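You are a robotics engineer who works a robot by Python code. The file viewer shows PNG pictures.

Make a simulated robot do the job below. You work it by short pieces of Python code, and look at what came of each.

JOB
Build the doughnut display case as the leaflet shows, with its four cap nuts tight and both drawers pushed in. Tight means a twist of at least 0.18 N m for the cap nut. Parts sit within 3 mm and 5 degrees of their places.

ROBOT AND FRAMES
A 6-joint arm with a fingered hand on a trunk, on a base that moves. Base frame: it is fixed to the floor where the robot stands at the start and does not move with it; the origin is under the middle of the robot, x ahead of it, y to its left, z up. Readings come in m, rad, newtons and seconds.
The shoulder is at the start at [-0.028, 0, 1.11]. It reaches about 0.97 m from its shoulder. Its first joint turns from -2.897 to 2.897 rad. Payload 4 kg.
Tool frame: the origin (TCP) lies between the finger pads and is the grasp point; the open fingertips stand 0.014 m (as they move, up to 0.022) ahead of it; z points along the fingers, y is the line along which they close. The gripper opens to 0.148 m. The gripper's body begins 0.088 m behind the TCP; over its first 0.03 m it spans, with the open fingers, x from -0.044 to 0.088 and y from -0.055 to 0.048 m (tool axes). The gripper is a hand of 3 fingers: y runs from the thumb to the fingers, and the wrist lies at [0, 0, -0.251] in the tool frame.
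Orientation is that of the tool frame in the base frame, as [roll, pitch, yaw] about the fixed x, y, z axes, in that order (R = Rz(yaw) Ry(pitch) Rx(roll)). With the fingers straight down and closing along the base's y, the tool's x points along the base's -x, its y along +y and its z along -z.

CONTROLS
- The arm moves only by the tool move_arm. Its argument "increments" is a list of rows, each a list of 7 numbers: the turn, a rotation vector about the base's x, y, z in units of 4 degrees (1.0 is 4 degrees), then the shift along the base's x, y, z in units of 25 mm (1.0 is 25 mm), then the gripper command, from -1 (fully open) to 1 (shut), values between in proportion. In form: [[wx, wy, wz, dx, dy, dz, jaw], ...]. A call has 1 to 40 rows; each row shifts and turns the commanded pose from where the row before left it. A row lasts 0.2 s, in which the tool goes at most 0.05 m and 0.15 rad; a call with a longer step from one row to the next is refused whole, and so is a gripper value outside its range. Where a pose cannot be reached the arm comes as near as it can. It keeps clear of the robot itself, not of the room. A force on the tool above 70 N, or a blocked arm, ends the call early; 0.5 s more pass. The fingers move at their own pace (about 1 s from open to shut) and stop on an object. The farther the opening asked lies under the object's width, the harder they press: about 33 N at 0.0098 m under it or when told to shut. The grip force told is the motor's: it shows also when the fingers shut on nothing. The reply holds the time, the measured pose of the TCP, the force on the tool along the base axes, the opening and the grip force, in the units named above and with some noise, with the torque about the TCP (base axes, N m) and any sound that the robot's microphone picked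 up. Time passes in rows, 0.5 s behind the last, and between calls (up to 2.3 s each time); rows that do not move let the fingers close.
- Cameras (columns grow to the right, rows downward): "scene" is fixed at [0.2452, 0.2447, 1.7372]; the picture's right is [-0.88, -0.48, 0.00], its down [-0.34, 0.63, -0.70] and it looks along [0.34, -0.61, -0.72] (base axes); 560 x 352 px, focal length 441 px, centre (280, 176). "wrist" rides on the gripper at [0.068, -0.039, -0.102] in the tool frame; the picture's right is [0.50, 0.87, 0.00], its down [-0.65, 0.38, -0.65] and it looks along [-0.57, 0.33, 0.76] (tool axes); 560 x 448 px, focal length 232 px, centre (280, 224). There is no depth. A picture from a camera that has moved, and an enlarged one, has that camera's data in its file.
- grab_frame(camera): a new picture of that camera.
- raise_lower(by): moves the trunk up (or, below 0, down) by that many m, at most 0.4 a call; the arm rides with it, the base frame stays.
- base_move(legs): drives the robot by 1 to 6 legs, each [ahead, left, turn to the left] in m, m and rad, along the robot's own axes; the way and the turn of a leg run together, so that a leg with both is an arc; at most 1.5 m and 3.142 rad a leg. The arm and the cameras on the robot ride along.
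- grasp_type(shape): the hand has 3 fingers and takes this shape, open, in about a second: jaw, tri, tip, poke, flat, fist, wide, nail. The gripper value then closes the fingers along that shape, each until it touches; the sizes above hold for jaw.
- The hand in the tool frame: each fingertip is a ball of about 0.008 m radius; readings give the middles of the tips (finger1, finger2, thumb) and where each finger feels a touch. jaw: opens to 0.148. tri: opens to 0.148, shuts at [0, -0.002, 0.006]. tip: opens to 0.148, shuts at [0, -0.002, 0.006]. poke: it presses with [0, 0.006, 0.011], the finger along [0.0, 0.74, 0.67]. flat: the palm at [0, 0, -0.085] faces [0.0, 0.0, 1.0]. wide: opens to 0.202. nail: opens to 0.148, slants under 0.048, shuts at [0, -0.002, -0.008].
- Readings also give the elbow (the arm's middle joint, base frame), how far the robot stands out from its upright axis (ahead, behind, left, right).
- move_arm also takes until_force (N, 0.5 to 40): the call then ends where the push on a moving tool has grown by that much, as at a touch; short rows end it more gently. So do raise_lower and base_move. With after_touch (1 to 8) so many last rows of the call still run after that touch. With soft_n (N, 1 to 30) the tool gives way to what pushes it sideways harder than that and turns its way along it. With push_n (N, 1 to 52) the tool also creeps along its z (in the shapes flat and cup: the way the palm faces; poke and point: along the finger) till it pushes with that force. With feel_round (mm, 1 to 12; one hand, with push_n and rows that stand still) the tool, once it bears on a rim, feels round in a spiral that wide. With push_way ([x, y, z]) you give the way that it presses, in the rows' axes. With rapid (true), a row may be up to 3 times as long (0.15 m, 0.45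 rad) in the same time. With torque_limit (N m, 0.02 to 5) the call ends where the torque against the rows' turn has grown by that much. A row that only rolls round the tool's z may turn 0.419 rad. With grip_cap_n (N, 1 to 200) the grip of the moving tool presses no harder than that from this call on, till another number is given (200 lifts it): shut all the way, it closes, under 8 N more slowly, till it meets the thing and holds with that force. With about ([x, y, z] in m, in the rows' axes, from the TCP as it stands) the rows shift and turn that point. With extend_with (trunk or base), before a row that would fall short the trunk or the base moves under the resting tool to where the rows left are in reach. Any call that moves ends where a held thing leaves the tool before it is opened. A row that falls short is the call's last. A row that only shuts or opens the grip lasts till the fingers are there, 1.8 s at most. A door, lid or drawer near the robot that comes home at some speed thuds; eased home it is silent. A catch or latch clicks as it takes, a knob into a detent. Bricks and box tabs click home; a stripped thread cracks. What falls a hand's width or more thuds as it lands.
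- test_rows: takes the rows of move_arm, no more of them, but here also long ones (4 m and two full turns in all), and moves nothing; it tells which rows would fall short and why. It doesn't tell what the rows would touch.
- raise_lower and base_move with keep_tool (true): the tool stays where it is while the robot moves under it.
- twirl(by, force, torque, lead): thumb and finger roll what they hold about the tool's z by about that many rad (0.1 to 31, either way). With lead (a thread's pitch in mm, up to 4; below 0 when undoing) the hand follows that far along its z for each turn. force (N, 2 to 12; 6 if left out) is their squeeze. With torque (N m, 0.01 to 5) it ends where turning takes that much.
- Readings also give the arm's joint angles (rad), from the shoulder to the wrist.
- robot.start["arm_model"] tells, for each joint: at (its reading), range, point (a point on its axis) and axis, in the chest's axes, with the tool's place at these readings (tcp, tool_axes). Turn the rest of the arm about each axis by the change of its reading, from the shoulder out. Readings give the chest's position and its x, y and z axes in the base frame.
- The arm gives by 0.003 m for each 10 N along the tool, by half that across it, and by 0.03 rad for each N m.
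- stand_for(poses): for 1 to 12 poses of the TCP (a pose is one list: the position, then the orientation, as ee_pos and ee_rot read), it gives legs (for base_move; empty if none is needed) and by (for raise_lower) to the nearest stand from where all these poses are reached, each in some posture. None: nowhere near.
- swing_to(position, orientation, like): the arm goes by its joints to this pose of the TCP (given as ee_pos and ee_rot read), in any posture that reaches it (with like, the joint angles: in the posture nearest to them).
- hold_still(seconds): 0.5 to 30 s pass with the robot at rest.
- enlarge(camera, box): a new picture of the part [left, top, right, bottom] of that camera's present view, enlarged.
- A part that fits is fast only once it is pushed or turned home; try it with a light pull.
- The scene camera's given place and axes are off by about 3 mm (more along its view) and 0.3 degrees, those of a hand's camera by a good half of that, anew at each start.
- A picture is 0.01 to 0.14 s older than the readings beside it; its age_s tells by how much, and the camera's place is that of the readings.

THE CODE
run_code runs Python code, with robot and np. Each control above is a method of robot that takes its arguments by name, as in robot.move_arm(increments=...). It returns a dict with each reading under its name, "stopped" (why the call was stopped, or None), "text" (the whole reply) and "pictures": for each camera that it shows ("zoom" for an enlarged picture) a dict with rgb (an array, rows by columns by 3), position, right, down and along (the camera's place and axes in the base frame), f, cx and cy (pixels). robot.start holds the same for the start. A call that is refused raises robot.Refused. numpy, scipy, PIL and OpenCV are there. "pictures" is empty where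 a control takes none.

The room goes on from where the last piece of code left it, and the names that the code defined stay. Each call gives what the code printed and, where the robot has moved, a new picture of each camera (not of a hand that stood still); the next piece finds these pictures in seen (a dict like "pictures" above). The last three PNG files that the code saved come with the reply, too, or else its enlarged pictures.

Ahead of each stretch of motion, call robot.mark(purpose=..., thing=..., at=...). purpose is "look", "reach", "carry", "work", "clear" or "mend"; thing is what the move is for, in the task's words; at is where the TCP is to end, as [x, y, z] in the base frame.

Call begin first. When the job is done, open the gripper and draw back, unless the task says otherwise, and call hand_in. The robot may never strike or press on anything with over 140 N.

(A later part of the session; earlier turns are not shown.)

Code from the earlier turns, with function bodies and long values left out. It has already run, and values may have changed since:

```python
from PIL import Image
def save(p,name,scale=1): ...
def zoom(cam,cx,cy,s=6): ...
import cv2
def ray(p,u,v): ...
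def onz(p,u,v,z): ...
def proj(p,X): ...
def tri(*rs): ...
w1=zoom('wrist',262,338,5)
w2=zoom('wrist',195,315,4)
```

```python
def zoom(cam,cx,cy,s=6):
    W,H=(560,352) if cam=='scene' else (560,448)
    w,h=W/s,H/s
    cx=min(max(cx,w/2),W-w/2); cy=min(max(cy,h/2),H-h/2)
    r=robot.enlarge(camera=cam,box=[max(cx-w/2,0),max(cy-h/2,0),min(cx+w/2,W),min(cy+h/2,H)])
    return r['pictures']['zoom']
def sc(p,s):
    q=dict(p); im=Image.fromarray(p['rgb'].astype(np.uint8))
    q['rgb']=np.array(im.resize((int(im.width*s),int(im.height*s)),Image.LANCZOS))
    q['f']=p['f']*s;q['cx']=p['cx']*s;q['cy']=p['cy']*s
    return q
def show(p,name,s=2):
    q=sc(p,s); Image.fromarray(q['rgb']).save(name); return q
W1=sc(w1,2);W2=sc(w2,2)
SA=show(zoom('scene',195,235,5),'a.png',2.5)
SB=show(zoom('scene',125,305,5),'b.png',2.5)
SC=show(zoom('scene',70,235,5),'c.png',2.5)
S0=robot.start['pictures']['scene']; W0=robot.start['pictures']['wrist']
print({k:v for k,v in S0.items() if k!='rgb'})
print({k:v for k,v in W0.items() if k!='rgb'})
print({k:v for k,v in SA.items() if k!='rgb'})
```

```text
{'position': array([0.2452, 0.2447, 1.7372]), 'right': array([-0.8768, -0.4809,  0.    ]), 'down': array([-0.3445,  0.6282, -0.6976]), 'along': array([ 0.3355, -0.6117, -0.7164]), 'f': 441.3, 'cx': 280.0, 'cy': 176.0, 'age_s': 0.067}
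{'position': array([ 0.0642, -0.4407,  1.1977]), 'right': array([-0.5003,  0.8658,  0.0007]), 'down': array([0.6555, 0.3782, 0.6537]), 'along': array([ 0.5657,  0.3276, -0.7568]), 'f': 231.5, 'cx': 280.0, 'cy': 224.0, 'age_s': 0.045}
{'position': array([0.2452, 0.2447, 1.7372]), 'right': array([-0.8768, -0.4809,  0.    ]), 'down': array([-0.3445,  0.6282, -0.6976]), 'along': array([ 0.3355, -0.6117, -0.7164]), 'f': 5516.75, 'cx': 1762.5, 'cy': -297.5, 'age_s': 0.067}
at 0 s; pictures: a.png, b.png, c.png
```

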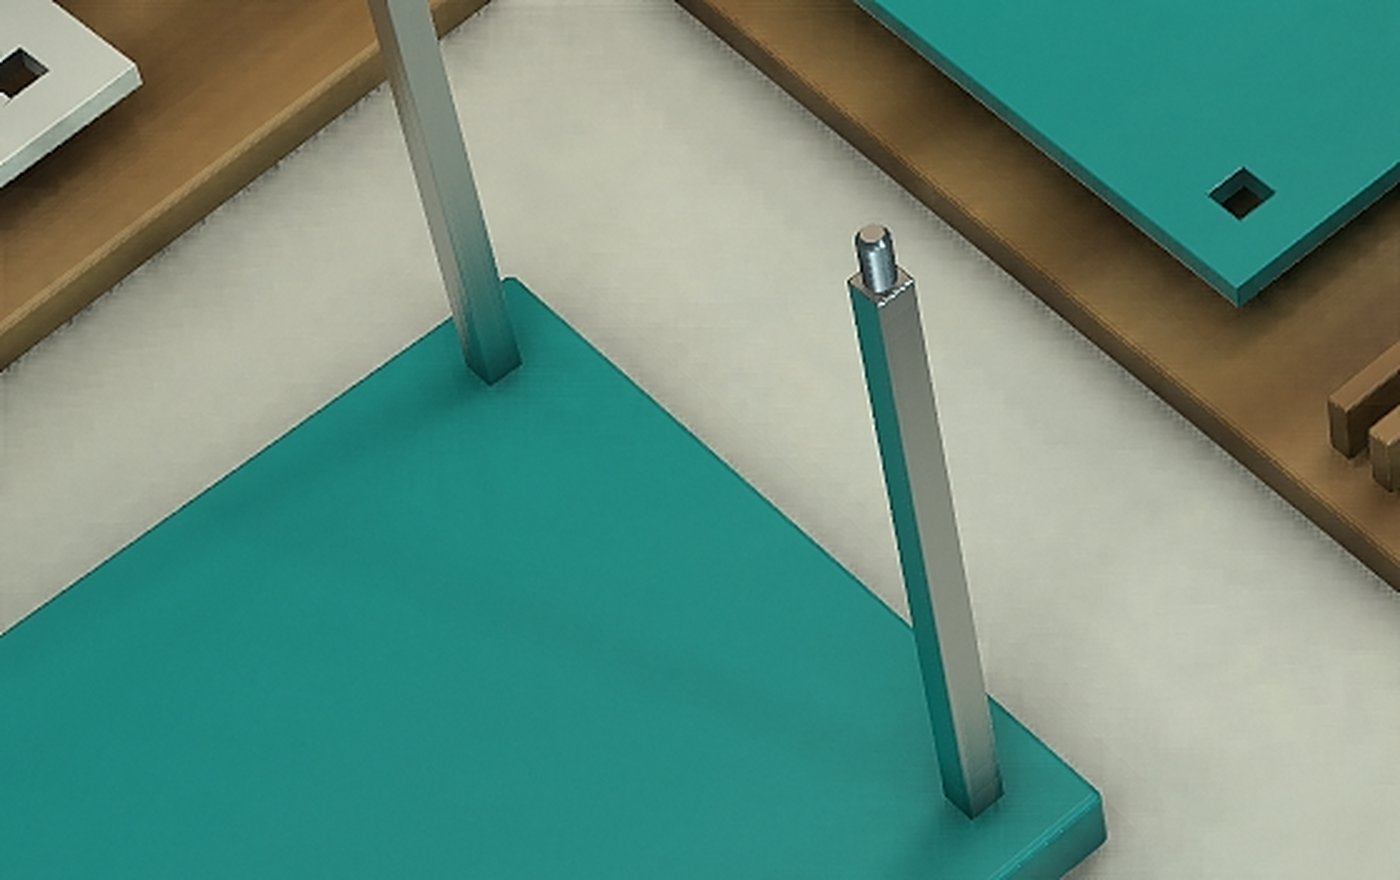

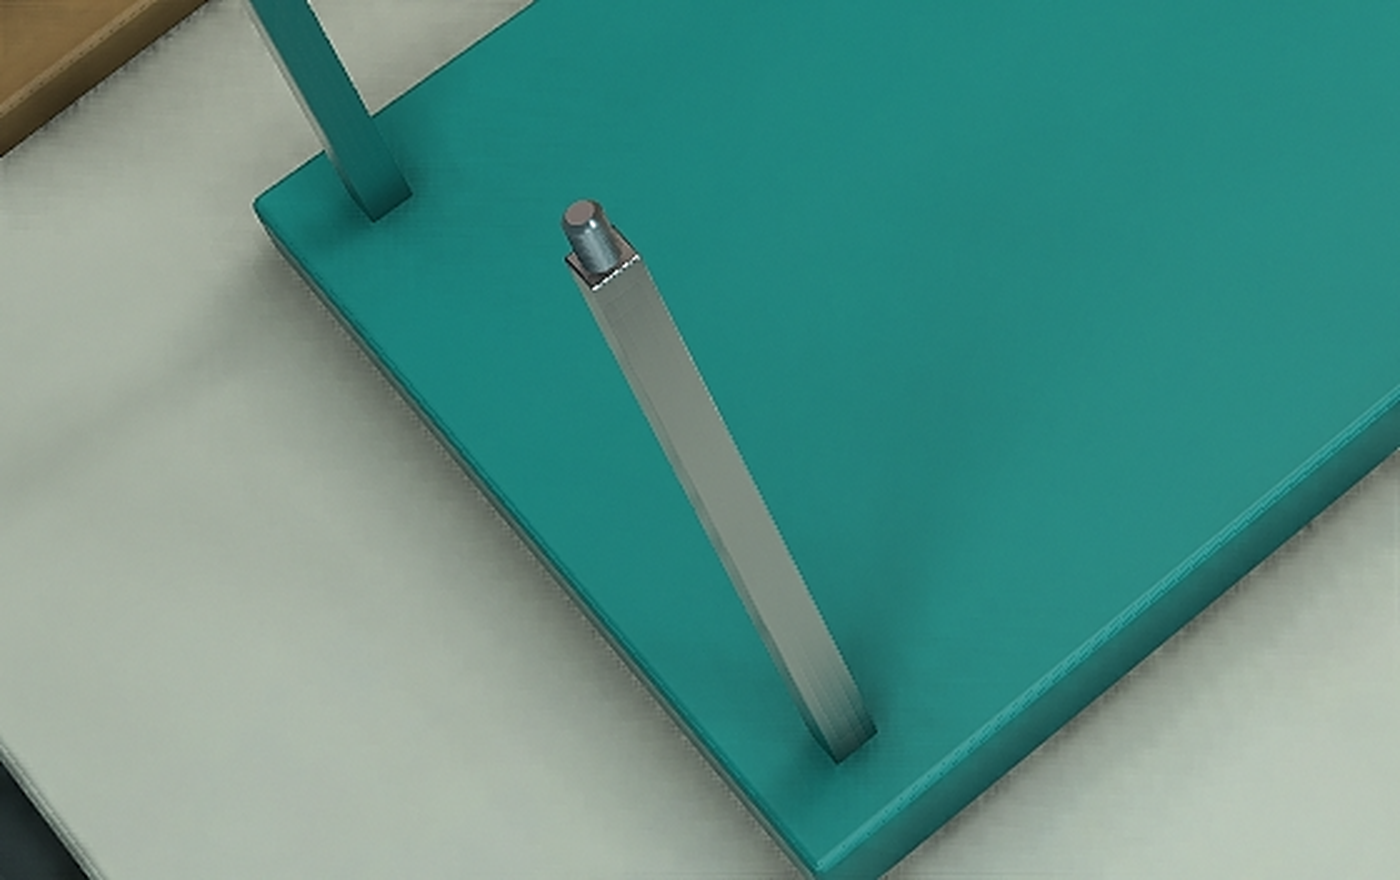

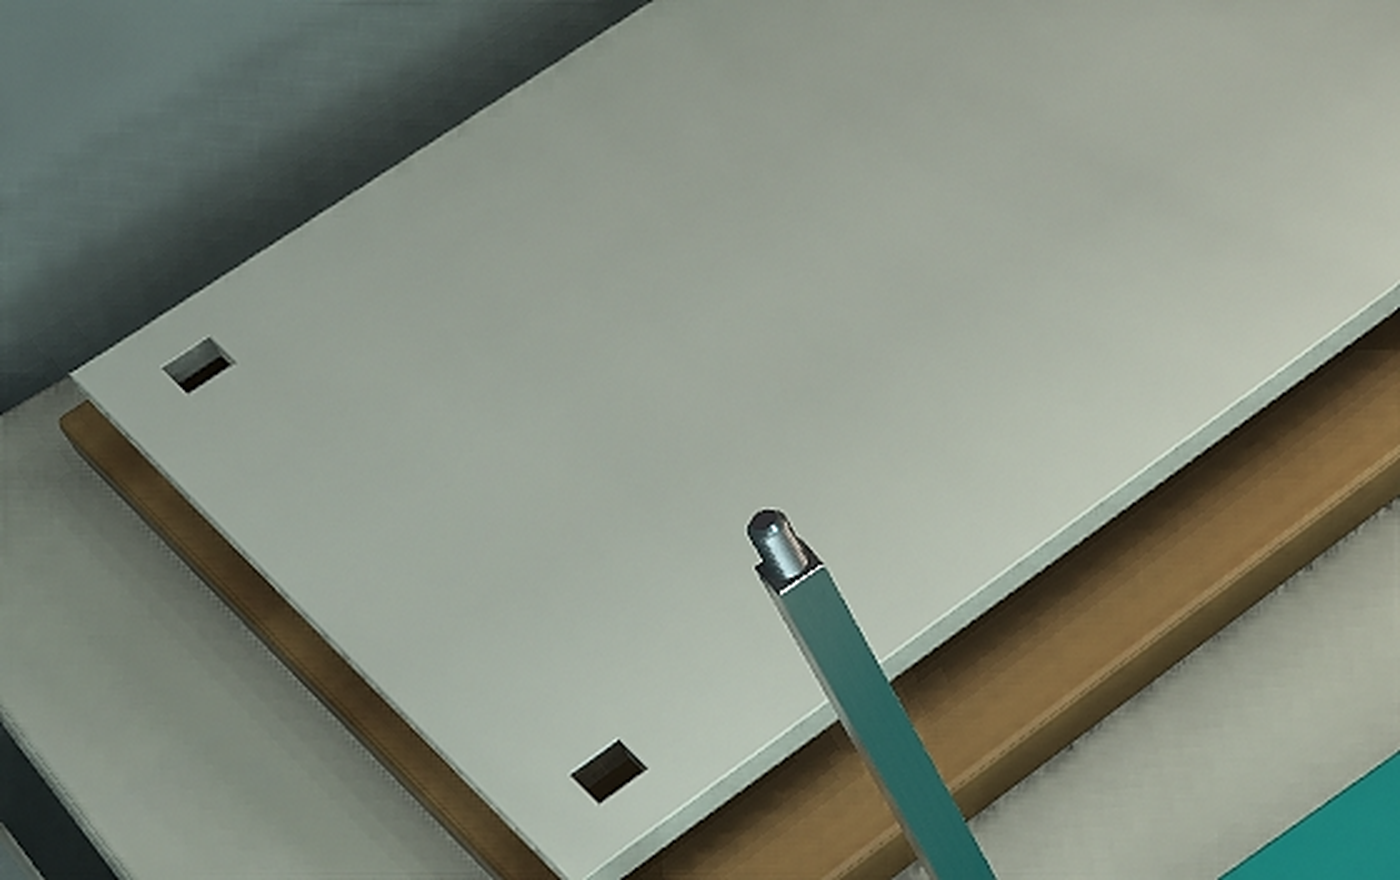

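```python
print('near-right top',tri(ray(SA,1100,795),ray(W1,499,199)))
print('near-right bot',tri(ray(SA,1106,838),ray(W1,502,151)))
print('far-right top',tri(ray(SA,512,276),ray(W1,125,399)))
print('near-left top',tri(ray(SB,818,868),ray(W1,1068,468)))
print('shelf hole',tri(ray(SA,14,72),ray(W1,47,591)))
print('shelf corner',tri(ray(SA,137,64),ray(W1,29,561)))
print('rod NR base',tri(ray(SA,973,797),ray(W1,501,243)))
```

```text
near-right top (array([ 0.6245, -0.1925,  0.8707]), [0.0018462910173895172, 0.0018462910173895721])
near-right bot (array([ 0.6248, -0.1926,  0.8561]), [0.0019376282135922746, 0.0019376282135923934])
far-right top (array([ 0.7954, -0.2386,  0.8698]), [0.002530246062170028, 0.0025302460621700875])
near-left top (array([0.6893, 0.0471, 0.8704]), [0.0018621537844979853, 0.0018621537844979237])
shelf hole (array([ 0.9045, -0.2222,  0.8881]), [0.002681950727318927, 0.002681950727319045])
shelf corner (array([ 0.8839, -0.2356,  0.888 ]), [0.002465724071707816, 0.0024657240717077724])
rod NR base (array([ 0.645 , -0.1812,  0.8711]), [0.0024175583227840245, 0.0024175583227840267])
at 0 s; pictures: none, as the robot has not moved
```

```python
def P(p,uv,z): return onz(p,uv[0],uv[1],z)
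zt=0.856
for n,uv in dict(table_farleft=(3,241),table_far2=(160,150),table_near=(218,341),table_near2=(378,182)).items(): print(n,P(S0,uv,zt))
zb=0.8705
RB={'NR':P(SA,(973,796),zb),'FR':P(SA,(493,363),zb),'FL':P(SB,(380,195),zb),'NL':P(SB,(843,733),zb)}
print(RB)
for a,b in (('NR','FR'),('NL','FL'),('NR','NL'),('FR','FL')):
    d=RB[b]-RB[a]; print(a,b,np.linalg.norm(d),np.degrees(np.arctan2(d[1],d[0])))
def height(p,uv,xy):
    o,d=ray(p,*uv); t=((np.array(xy[:2])-o[:2])@d[:2])/(d[:2]@d[:2]); X=o+t*d; return X[2],X[:2]-xy[:2]
print('NR shoulder',height(SA,(882,283),RB['NR']),'tip',height(SA,(872,236),RB['NR']))
print('NL shoulder',height(SB,(603,257),RB['NL']),'tip',height(SB,(581,213),RB['NL']))
print('FL shoulder',height(SC,(790,565),RB['FL']),'tip',height(SC,(766,521),RB['FL']))
# rod cross-section
for c in [(849,281),(878,303),(915,281)]: print(P(SA,c,1.012))
for c in [(163,368),(210,338),(236,362),(188,393)]: print('hole',P(SC,c,0.888))
for c in [(571,775),(619,739),(648,767),(600,804)]: print('hole',P(SC,c,0.888))
# rectified
def rect(p,z,x0,x1,y0,y1,res):
    xs=np.arange(x1,x0,-res); ys=np.arange(y1,y0,-res)
    X,Y=np.meshgrid(xs,ys,indexing='ij')
    uv=proj(p,np.stack([X,Y,np.full_like(X,z)],-1)).astype(np.float32)-0.5
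    return cv2.remap(p['rgb'].astype(np.uint8),uv[...,0],uv[...,1],cv2.INTER_CUBIC)
im=rect(S0,zt,0.0,1.2,-1.1,0.3,0.001).copy()
for x in np.arange(0,1.21,0.1): cv2.line(im,(0,int((1.2-x)*1000)),(1400,int((1.2-x)*1000)),(255,255,0),1); cv2.putText(im,'%.1f'%x,(2,int((1.2-x)*1000)),0,0.5,(255,0,0),1)
for y in np.arange(-1.1,0.31,0.1): cv2.line(im,(int((0.3-y)*1000),0),(int((0.3-y)*1000),1200),(255,255,0),1); cv2.putText(im,'%.1f'%y,(int((0.3-y)*1000),15),0,0.5,(255,0,0),1)
Image.fromarray(im).save('a.png')
show(S0,'b.png',2.5); show(W0,'c.png',2.5);
```

```text
table_farleft [1.1436 0.0109 0.856 ]
table_far2 [ 1.0206 -0.4312  0.856 ]
table_near [ 0.5427 -0.0342  0.856 ]
table_near2 [ 0.4104 -0.6172  0.856 ]
{'NR': array([ 0.6434, -0.1795,  0.8705]), 'FR': array([ 0.7826, -0.2167,  0.8705]), 'FL': array([ 0.8386, -0.0079,  0.8705]), 'NL': array([0.6994, 0.029 , 0.8705])}
NR FR 0.14407670135124856 -14.932768361267467
NL FL 0.14400276586067284 -14.83644121156201
NR NL 0.21590663301677104 74.97022982087951
FR FL 0.21614862107690913 74.98999090114987
NR shoulder (np.float64(1.0218466393026713), array([-0.0004, -0.0004])) tip (np.float64(1.0341922982052898), array([-0.0003, -0.0003]))
NL shoulder (np.float64(1.0222807690291673), array([-0.0003, -0.0007])) tip (np.float64(1.034473712334357), array([-0.0004, -0.0008]))
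FL shoulder (np.float64(1.0220468141866768), array([-0.0003, -0.0008])) tip (np.float64(1.0336539779746188), array([-0.0004, -0.0009]))
[ 0.6535 -0.1835  1.012 ]
[ 0.6466 -0.182   1.012 ]
[ 0.6439 -0.1888  1.012 ]
hole [ 1.0901 -0.0314  0.888 ]
hole [ 1.0881 -0.0407  0.888 ]
hole [ 1.079  -0.0391  0.888 ]
hole [ 1.0809 -0.0296  0.888 ]
hole [ 0.9491 -0.004   0.888 ]
hole [ 0.9475 -0.0136  0.888 ]
hole [ 0.9382 -0.0119  0.888 ]
hole [ 0.9397 -0.0021  0.888 ]
at 0 s; pictures: a.png, b.png, c.png
```

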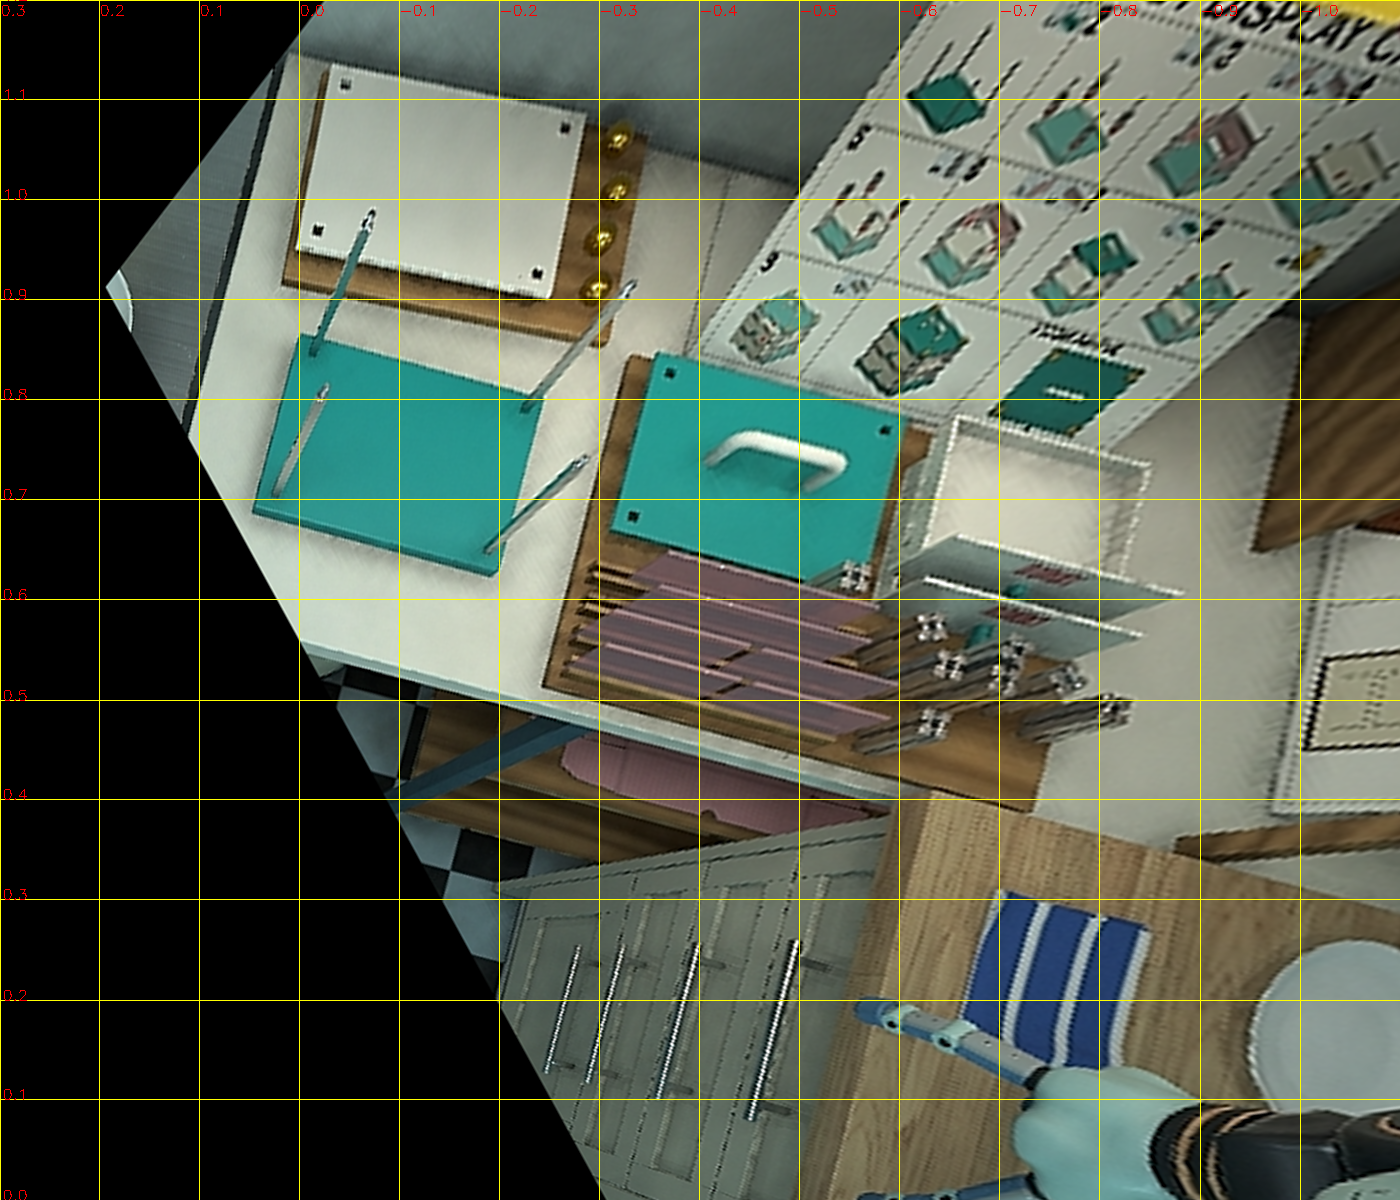

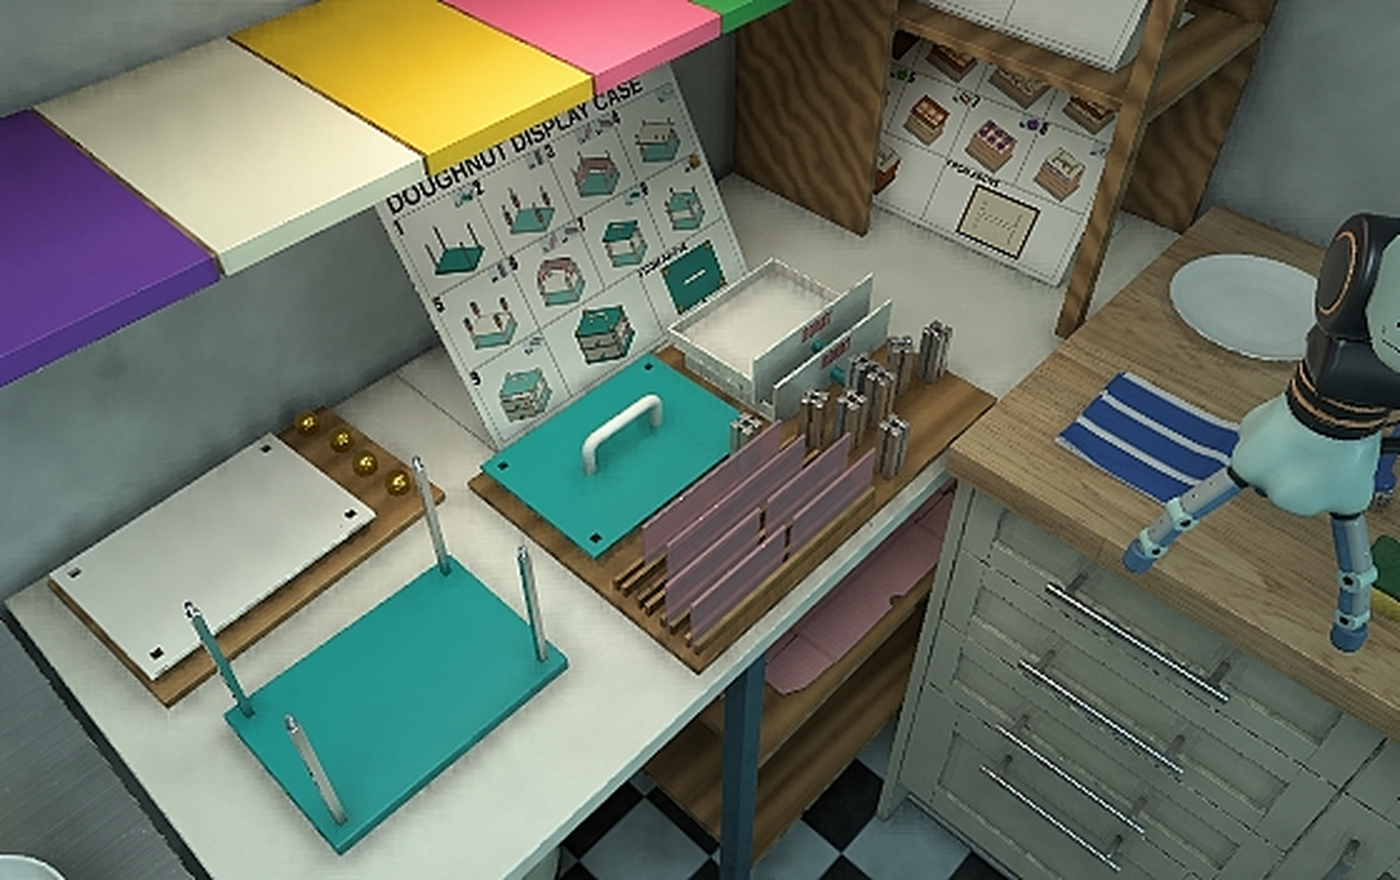

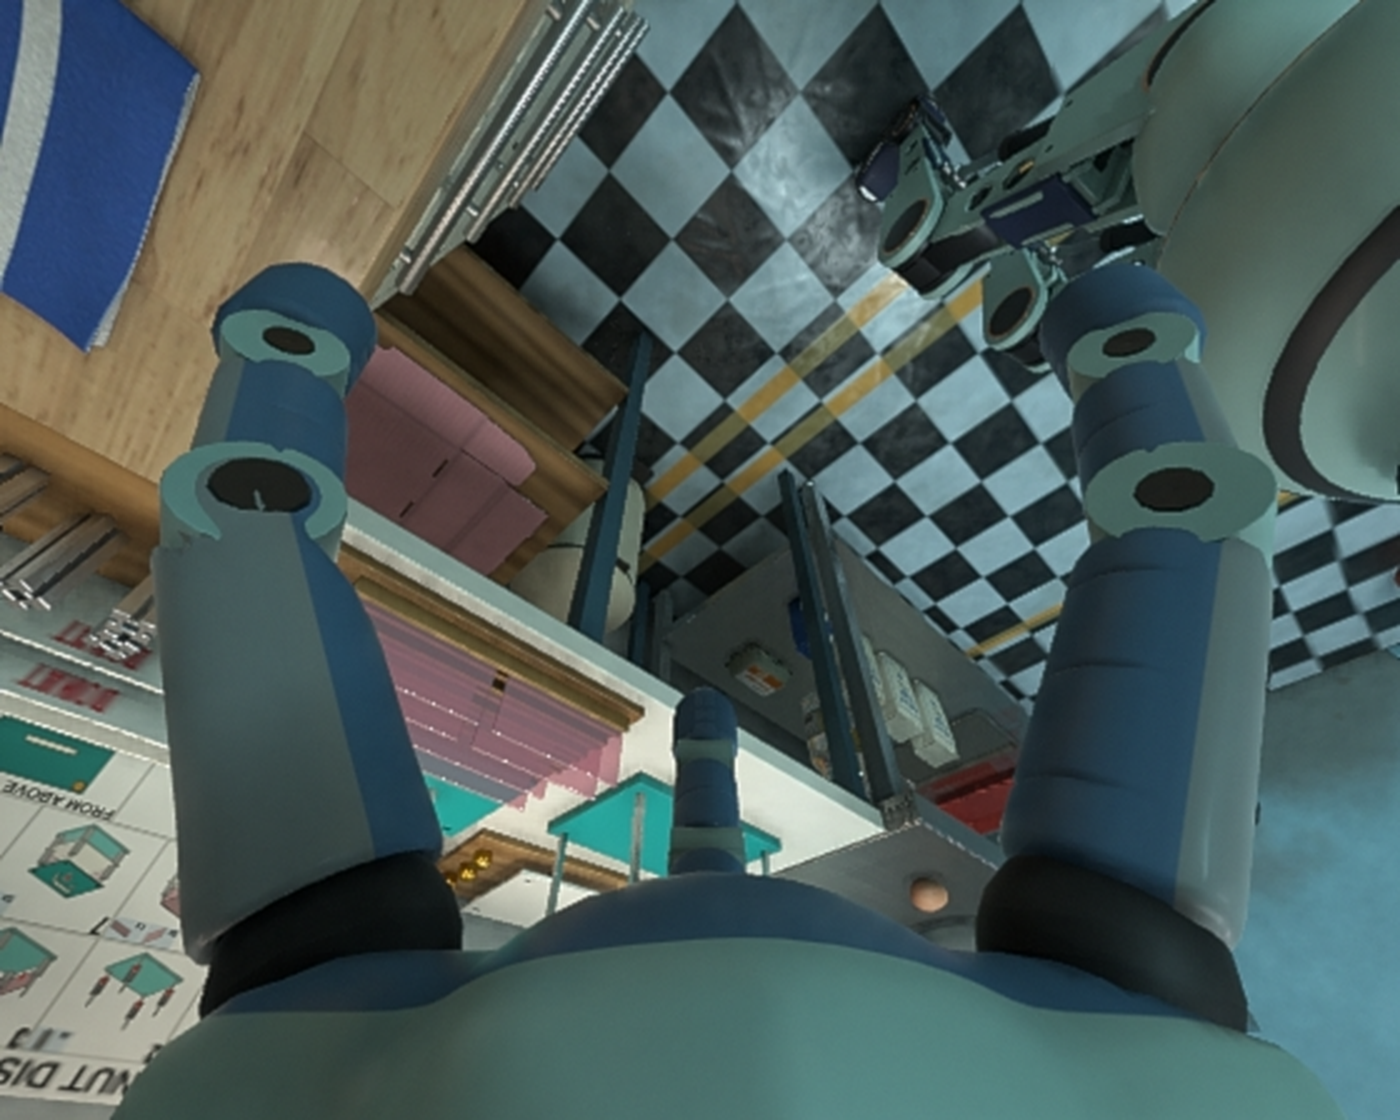

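```python
S25=sc(S0,2.5);W25=sc(W0,2.5)
th=np.radians(-12.6); eu=np.array([np.cos(th),np.sin(th),0]); ev=np.array([-np.sin(th),np.cos(th),0])
def room(X): X=np.asarray(X); return np.array([X@eu,X@ev,X[2]])
for n,uv in dict(farleft=(6,604),far=(395,372),near=(545,855),near2=(945,452),left2=(205,875)).items(): print(n,room(P(S25,uv,zt)))
def onplane(p,uv,n,c):
    o,d=ray(p,*uv); return o+d*(c-o@n)/(d@n)
for uw in (1.11,1.14):
  for uv in [(36,107),(230,38)]:
    X=onplane(S25,uv,eu,uw); print('awning back',room(X))
  Xb=onplane(S25,(36,107),eu,uw); print(' front',room(onplane(S25,(222,250),ev,Xb@ev)),room(onplane(S25,(226,275),ev,Xb@ev)))
  Xb=onplane(S25,(230,38),eu,uw); print(' front',room(onplane(S25,(425,155),ev,Xb@ev)),room(onplane(S25,(428,176),ev,Xb@ev)))
# counter: towel corner
X,e=tri(ray(S25,1057,437),ray(W25,88,350)); print('towel',X,room(X),e)
zc=X[2]
for uv in [(950,450),(1400,720),(1210,208)]: print('counter',room(P(S25,uv,zc)))
print('leg',room(P(W25,(640,335),0)),'leg2',room(P(W25,(790,475),0)), 'cabinet foot',room(P(S25,(880,818),0)))
for uv in [(915,822),(800,880),(1000,870),(930,893)]: print('steel',room(P(W25,uv,0.86)))
for uv in [(880,160),(915,100),(1020,370),(985,290)]: print('robot',P(W25,uv,0.05))
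down=[np.pi,0,np.pi]
for nm,ps in dict(case=[[0.84,-0.008,1.10],[0.78,-0.217,1.10],[0.7,0.03,0.92]],posts=[[0.47,-0.72,0.92],[0.58,-0.5,0.92],[0.84,-0.008,1.10]],nuts=[[1.04,-0.31,0.88],[0.9,-0.29,0.88]]).items():
    r=robot.stand_for(poses=[p+down for p in ps]); print(nm,r['text'] if isinstance(r,dict) and 'text' in r else r)
```

```text
farleft [1.113  0.2619 0.856 ]
far [ 1.0988 -0.1975  0.856 ]
near [0.5355 0.0865 0.856 ]
near2 [ 0.5377 -0.5167  0.856 ]
left2 [0.7291 0.2787 0.856 ]
awning back [1.11   0.0397 1.2944]
awning back [ 1.11   -0.1327  1.2891]
 front [0.8497 0.0397 1.281 ] [0.8594 0.0397 1.2546]
 front [ 0.8432 -0.1327  1.2797] [ 0.8449 -0.1327  1.2603]
awning back [1.14   0.0315 1.28  ]
awning back [ 1.14   -0.1465  1.2745]
 front [0.8712 0.0315 1.2662] [0.8812 0.0315 1.239 ]
 front [ 0.8645 -0.1465  1.2648] [ 0.8663 -0.1465  1.2448]
towel [ 0.3068 -0.645   0.9137] [ 0.4401 -0.5626  0.9137] [0.0023691491085244543, 0.002369149108524287]
counter [ 0.5123 -0.4696  0.9137]
counter [ 0.0609 -0.451   0.9137]
counter [ 0.4943 -1.0698  0.9137]
leg [ 0.5547 -0.2174  0.    ] leg2 [0.571  0.2614 0.    ] cabinet foot [ 0.5063 -0.5209  0.    ]
steel [0.5117 0.2792 0.86  ]
steel [0.7327 0.3131 0.86  ]
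steel [0.5146 0.4972 0.86  ]
steel [0.6312 0.4985 0.86  ]
robot [ 0.0234 -0.1221  0.05  ]
robot [-0.0628 -0.1271  0.05  ]
robot [0.1515 0.3656 0.05  ]
robot [0.0788 0.1838 0.05  ]
case legs: [[0.3, -0.075, 0.0]]
by: 0.0
posts legs: [[0.3, -0.075, 0.0]]
by: 0.0
nuts legs: None
by: None
at 0 s; pictures: scene, wrist
```

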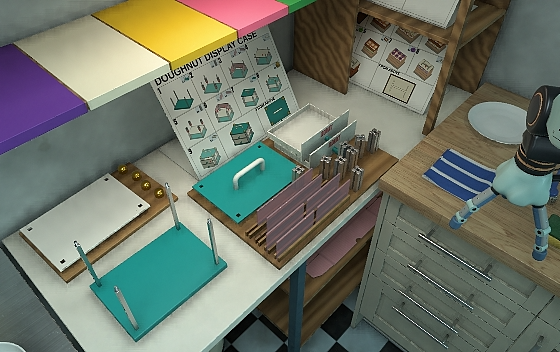

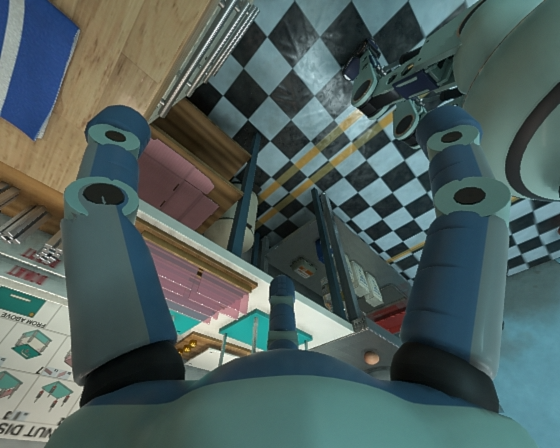

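```python
A1=show(zoom('scene',90,60,3),'a.png',2.5)
A2=show(zoom('scene',250,40,3.5),'b.png',2.5)
A3=show(zoom('scene',60,265,4),'c.png',2.5)
```

```text
at 0 s; pictures: a.png, b.png, c.png
```

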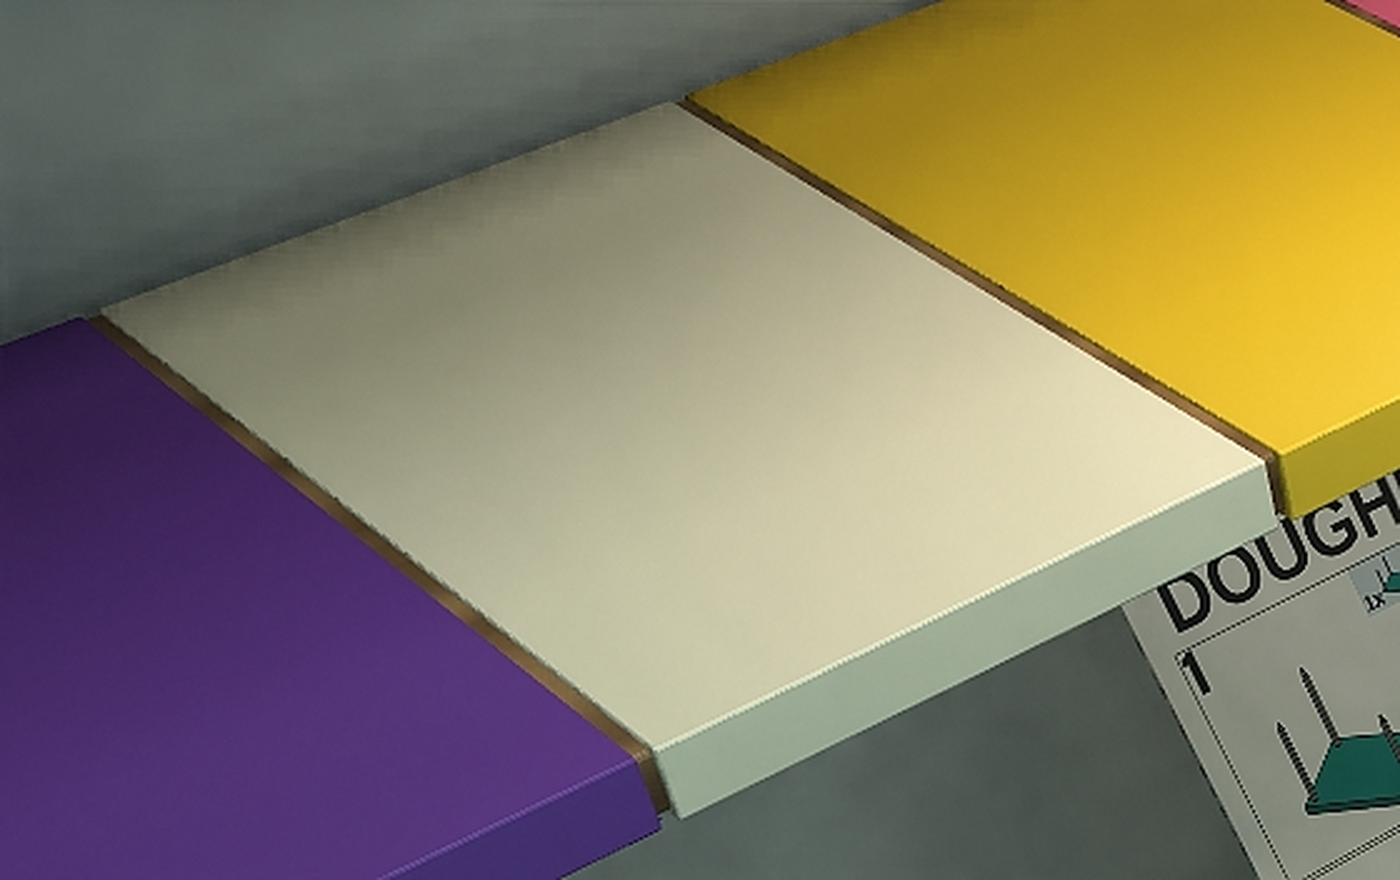

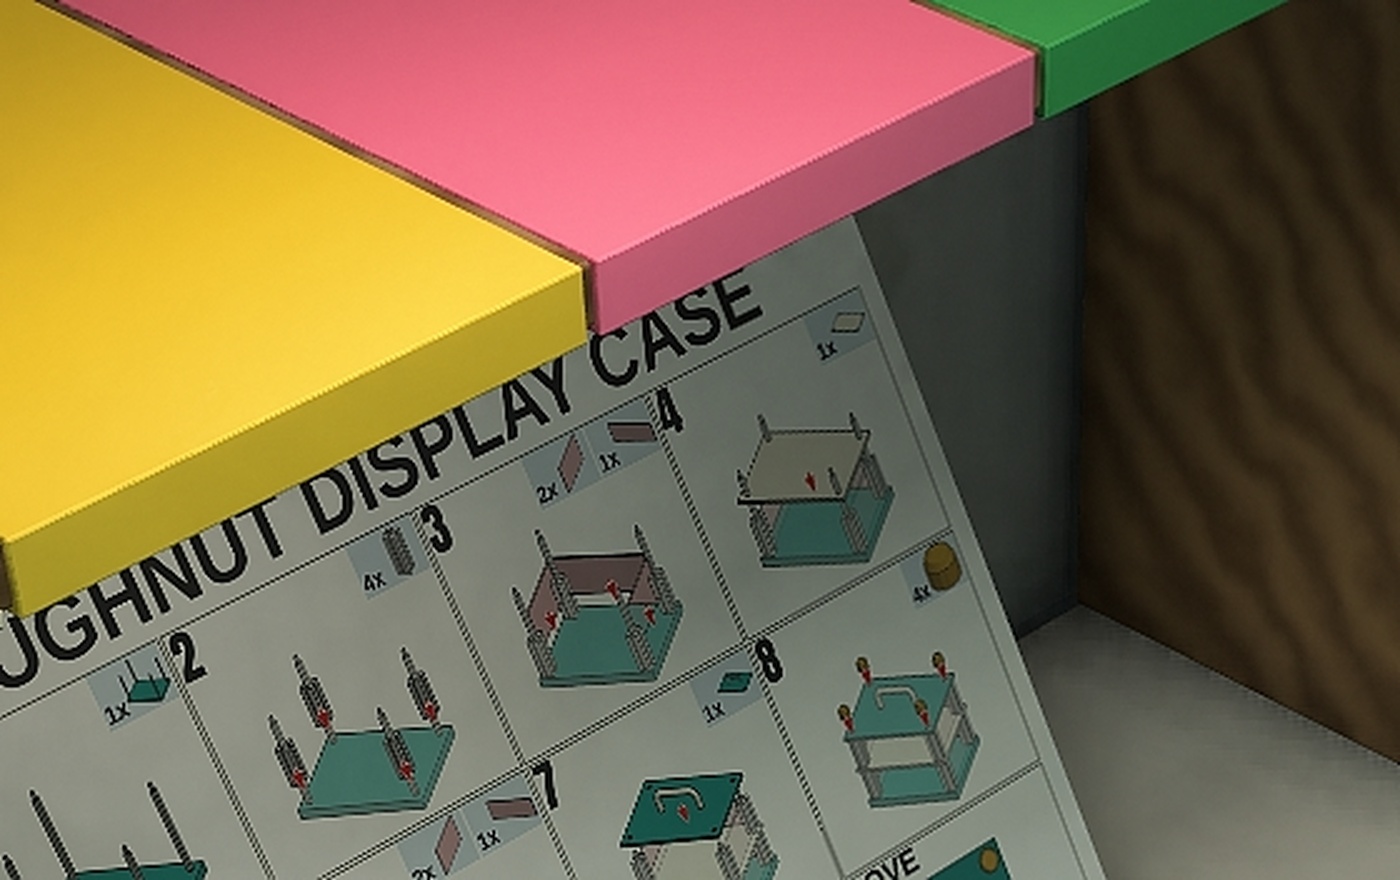

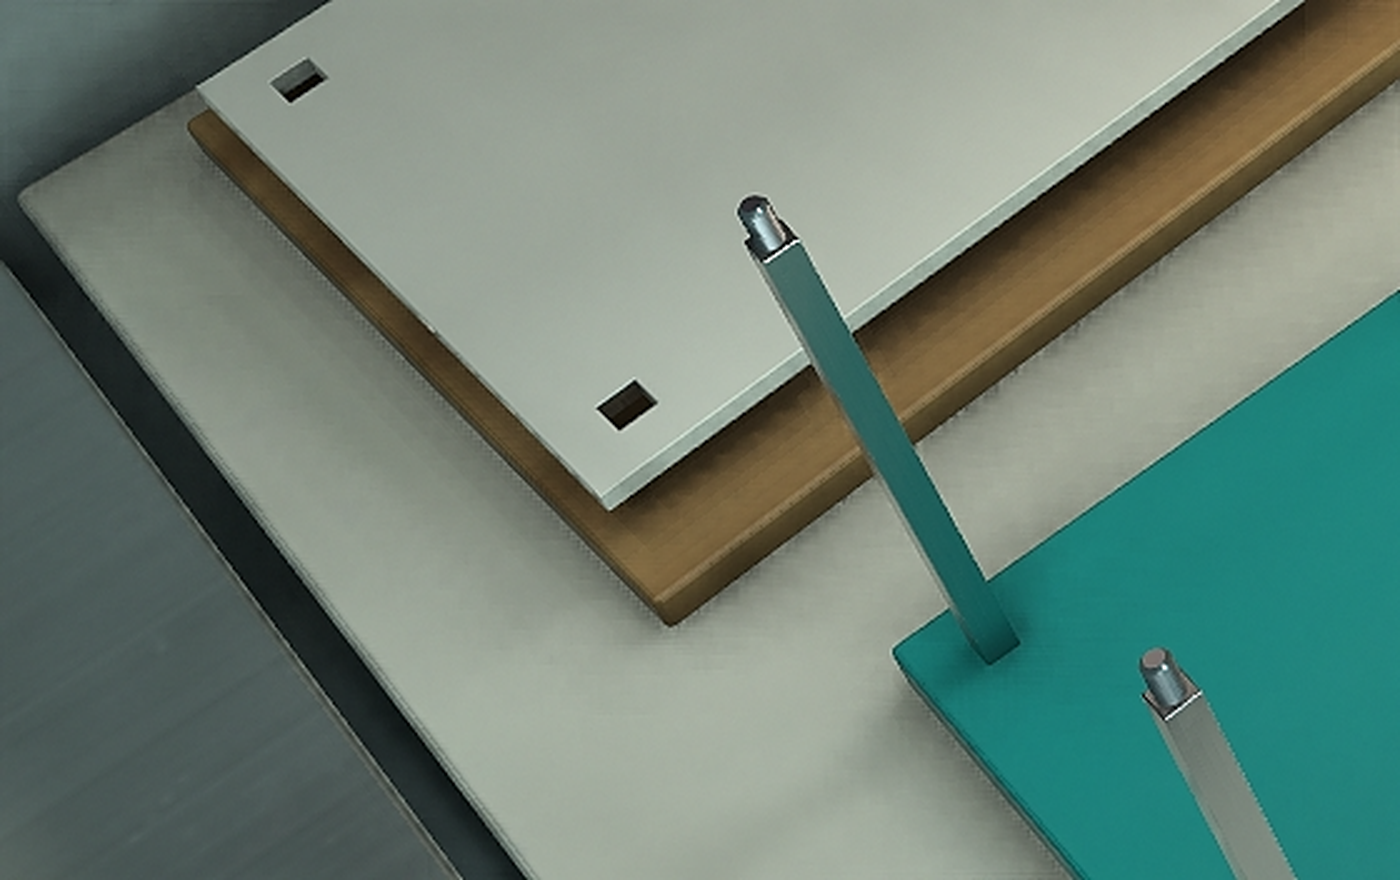

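```python
for uw in (1.11,1.12,1.135):
    Xb=onplane(A1,(101,310),eu,uw); z=Xb[2]
    Xf=P(A1,(652,752),z)
    print(uw,'z',z,'back',room(Xb),room(P(A1,(676,102),z)),'front',room(Xf),room(P(A1,(1264,461),z)),room(P(A2,(1034,52),z)),'under',height(A1,(680,819),Xf)[0])
print('wall foot at side unit',room(P(A2,(1080,604),zt)))
print('table FL corner',room(P(A3,(18,197),zt)), room(P(A3,(530,878),zt)))
zs=0.888
print('shelf corners',[room(P(A3,c,zs)) for c in [(196,87),(607,497)]],room(P(SA,(137,64),zs)))
Xc=P(A3,(607,497),zs); print('shelf under',height(A3,(611,511),Xc))
Xc=P(A3,(671,627),zt); print('board corner',room(Xc),height(A3,(664,602),Xc))
print('board far-left',room(P(A3,(187,123),0.866)))
print('steel edge',room(P(A3,(0,260),0.86)),room(P(A3,(462,878),0.86)))
print(robot.test_rows(increments=[[0,0,0,0,0,0,-1]]))
```

```text
1.11 z 1.295230945115199 back [1.11   0.0411 1.2952] [ 1.1014 -0.125   1.2952] front [0.8272 0.052  1.2952] [ 0.8205 -0.1148  1.2952] [ 0.8073 -0.4416  1.2952] under 1.2764694340318448
1.12 z 1.2904481694906917 back [1.12   0.0384 1.2904] [ 1.1113 -0.1295  1.2904] front [0.8342 0.0494 1.2904] [ 0.8273 -0.1192  1.2904] [ 0.814  -0.4496  1.2904] under 1.2714836303968995
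1.135 z 1.2832740060539307 back [1.135  0.0343 1.2833] [ 1.1261 -0.1363  1.2833] front [0.8446 0.0455 1.2833] [ 0.8376 -0.1258  1.2833] [ 0.8241 -0.4615  1.2833] under 1.2640049249444816
wall foot at side unit [ 1.0757 -0.7932  0.856 ]
table FL corner [1.1167 0.2616 0.856 ] [0.8562 0.2712 0.856 ]
shelf corners [array([1.0828, 0.2196, 0.888 ]), array([0.904 , 0.2138, 0.888 ])] [ 0.9114 -0.0352  0.888 ]
shelf under (np.float64(0.8831777540594596), array([0.0003, 0.0008]))
board corner [0.8891 0.2189 0.856 ] (np.float64(0.8649078922490036), array([-0.0005, -0.0015]))
board far-left [1.097  0.2245 0.866 ]
steel edge [1.0974 0.2731 0.86  ] [0.8641 0.281  0.86  ]
{'stopped': None, 'text': 'every row is in reach\nfingertips at the last pose, as now bent (base frame): [[0.061, -0.362, 1.09], [0.203, -0.362, 1.09], [0.132, -0.485, 1.09]]', 'every row is in reach': '', 'fingertips at the last pose, as now bent (base frame)': [[0.061, -0.362, 1.09], [0.203, -0.362, 1.09], [0.132, -0.485, 1.09]], 'pictures': {}}
at 0 s; pictures: scene, wrist
```

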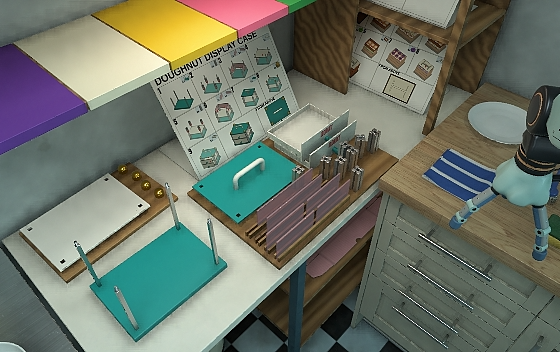

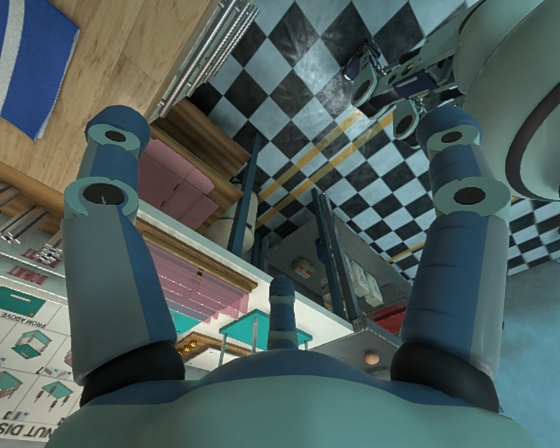

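```python
th=np.radians(-15.0); eu=np.array([np.cos(th),np.sin(th),0]); ev=np.array([-np.sin(th),np.cos(th),0]); ez=np.array([0,0,1.])
RM=np.stack([eu,ev,ez],1)   # room -> base
def room(X): return np.asarray(X)@RM
def base(U): return RM@np.asarray(U,float)
H1=show(zoom('scene',500,170,1.8),'a.png',2.5)
H2=show(zoom('scene',490,205,4),'b.png',2.5)
tcp=np.array(robot.start['ee_pos'])
for d in (0,0.088,0.136,0.18,0.251):
    X=tcp+[0,0,d]; print(d,proj(H1,X),'mm/px',1000*((X-H1['position'])@H1['along'])/H1['f'])
print('tips',proj(H2,np.array([[0.061, -0.362, 1.09], [0.203, -0.362, 1.09], [0.132, -0.485, 1.09]])))
print('table FL',room(P(A3,(18,197),zt)),'wall foot',room(P(A2,(1080,604),zt)),'far',room(P(S25,(395,372),zt)))
for uv in [(545,855),(700,700),(945,475)]: print('near',room(P(S25,uv,zt)))
for uw in (1.102,1.11):
    Xb=onplane(A1,(101,310),eu,uw); z=Xb[2]
    Xf=P(A1,(652,752),z)
    print(uw,'z',z,'back',room(Xb),room(P(A1,(676,102),z)),'front',room(Xf),room(P(A1,(1264,461),z)),room(P(A2,(1034,52),z)),'under',height(A1,(680,819),Xf)[0])
print({k:room(v) for k,v in RB.items()})
print('shelf corners',[room(P(A3,c,zs)) for c in [(196,87),(607,497)]],room(P(SA,(137,64),zs)))
print('board',room(P(A3,(671,627),zt)))
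for uv in [(950,450),(1400,720)]: print('counter',room(P(S25,uv,zc)))
for uv in [(0,855),(60,875)]: print('bowl',room(P(S25,uv,0.88)),room(P(S25,uv,0.93)))
for c in [(849,281),(878,303),(915,281)]: print(room(P(SA,c,1.022)))
for c in [(566,259),(595,290),(640,256)]: print(room(P(SB,c,1.022)))
```

```text
0 [1137.7944  660.8026] mm/px 0.41191955175018896
0.088 [1221.1098  515.5109] mm/px 0.3801677511961723
0.136 [1272.7005  425.5433] mm/px 0.3628485872576178
0.18 [1324.5163  335.1829] mm/px 0.34697268698060957
0.251 [1418.9242  170.5472] mm/px 0.32135475698816435
tips [[1187.9127  914.0077]
 [ 368.0817  606.5675]
 [ 878.2364  312.3862]]
table FL [1.1048 0.3081 0.856 ] wall foot [ 1.108  -0.7474  0.856 ] far [ 1.1061 -0.1513  0.856 ]
near [0.5314 0.1088 0.856 ]
near [ 0.5393 -0.0824  0.856 ]
near [ 0.5389 -0.4652  0.856 ]
1.102 z 1.2977421100327744 back [1.102  0.0887 1.2977] [ 1.1003 -0.0766  1.2977] front [0.8206 0.0878 1.2977] [ 0.8209 -0.0782  1.2977] [ 0.8214 -0.4034  1.2977] under 1.279087197472354
1.11 z 1.2939556711229914 back [1.11   0.0869 1.294 ] [ 1.1083 -0.0799  1.294 ] front [0.8262 0.086  1.294 ] [ 0.8264 -0.0814  1.294 ] [ 0.827  -0.4095  1.294 ] under 1.2751400248759313
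{'NR': array([ 0.668 , -0.0069,  0.8705]), 'FR': array([ 0.812 , -0.0067,  0.8705]), 'FL': array([0.8121, 0.2094, 0.8705]), 'NL': array([0.6681, 0.209 , 0.8705])}
shelf corners [array([1.0726, 0.2648, 0.888 ]), array([0.8943, 0.2514, 0.888 ])] [0.9121 0.003  0.888 ]
board [0.8792 0.256  0.856 ]
counter [ 0.5315 -0.4477  0.9137]
counter [ 0.0797 -0.4481  0.9137]
bowl [0.8342 0.4132 0.88  ] [0.7957 0.4065 0.93  ]
bowl [0.7841 0.3873 0.88  ] [0.7484 0.3822 0.93  ]
[ 0.6718 -0.0039  1.022 ]
[ 0.6648 -0.0042  1.022 ]
[ 0.664  -0.0113  1.022 ]
[0.6717 0.2121 1.022 ]
[0.6643 0.2119 1.022 ]
[0.6644 0.2044 1.022 ]
at 0 s; pictures: a.png, b.png
```

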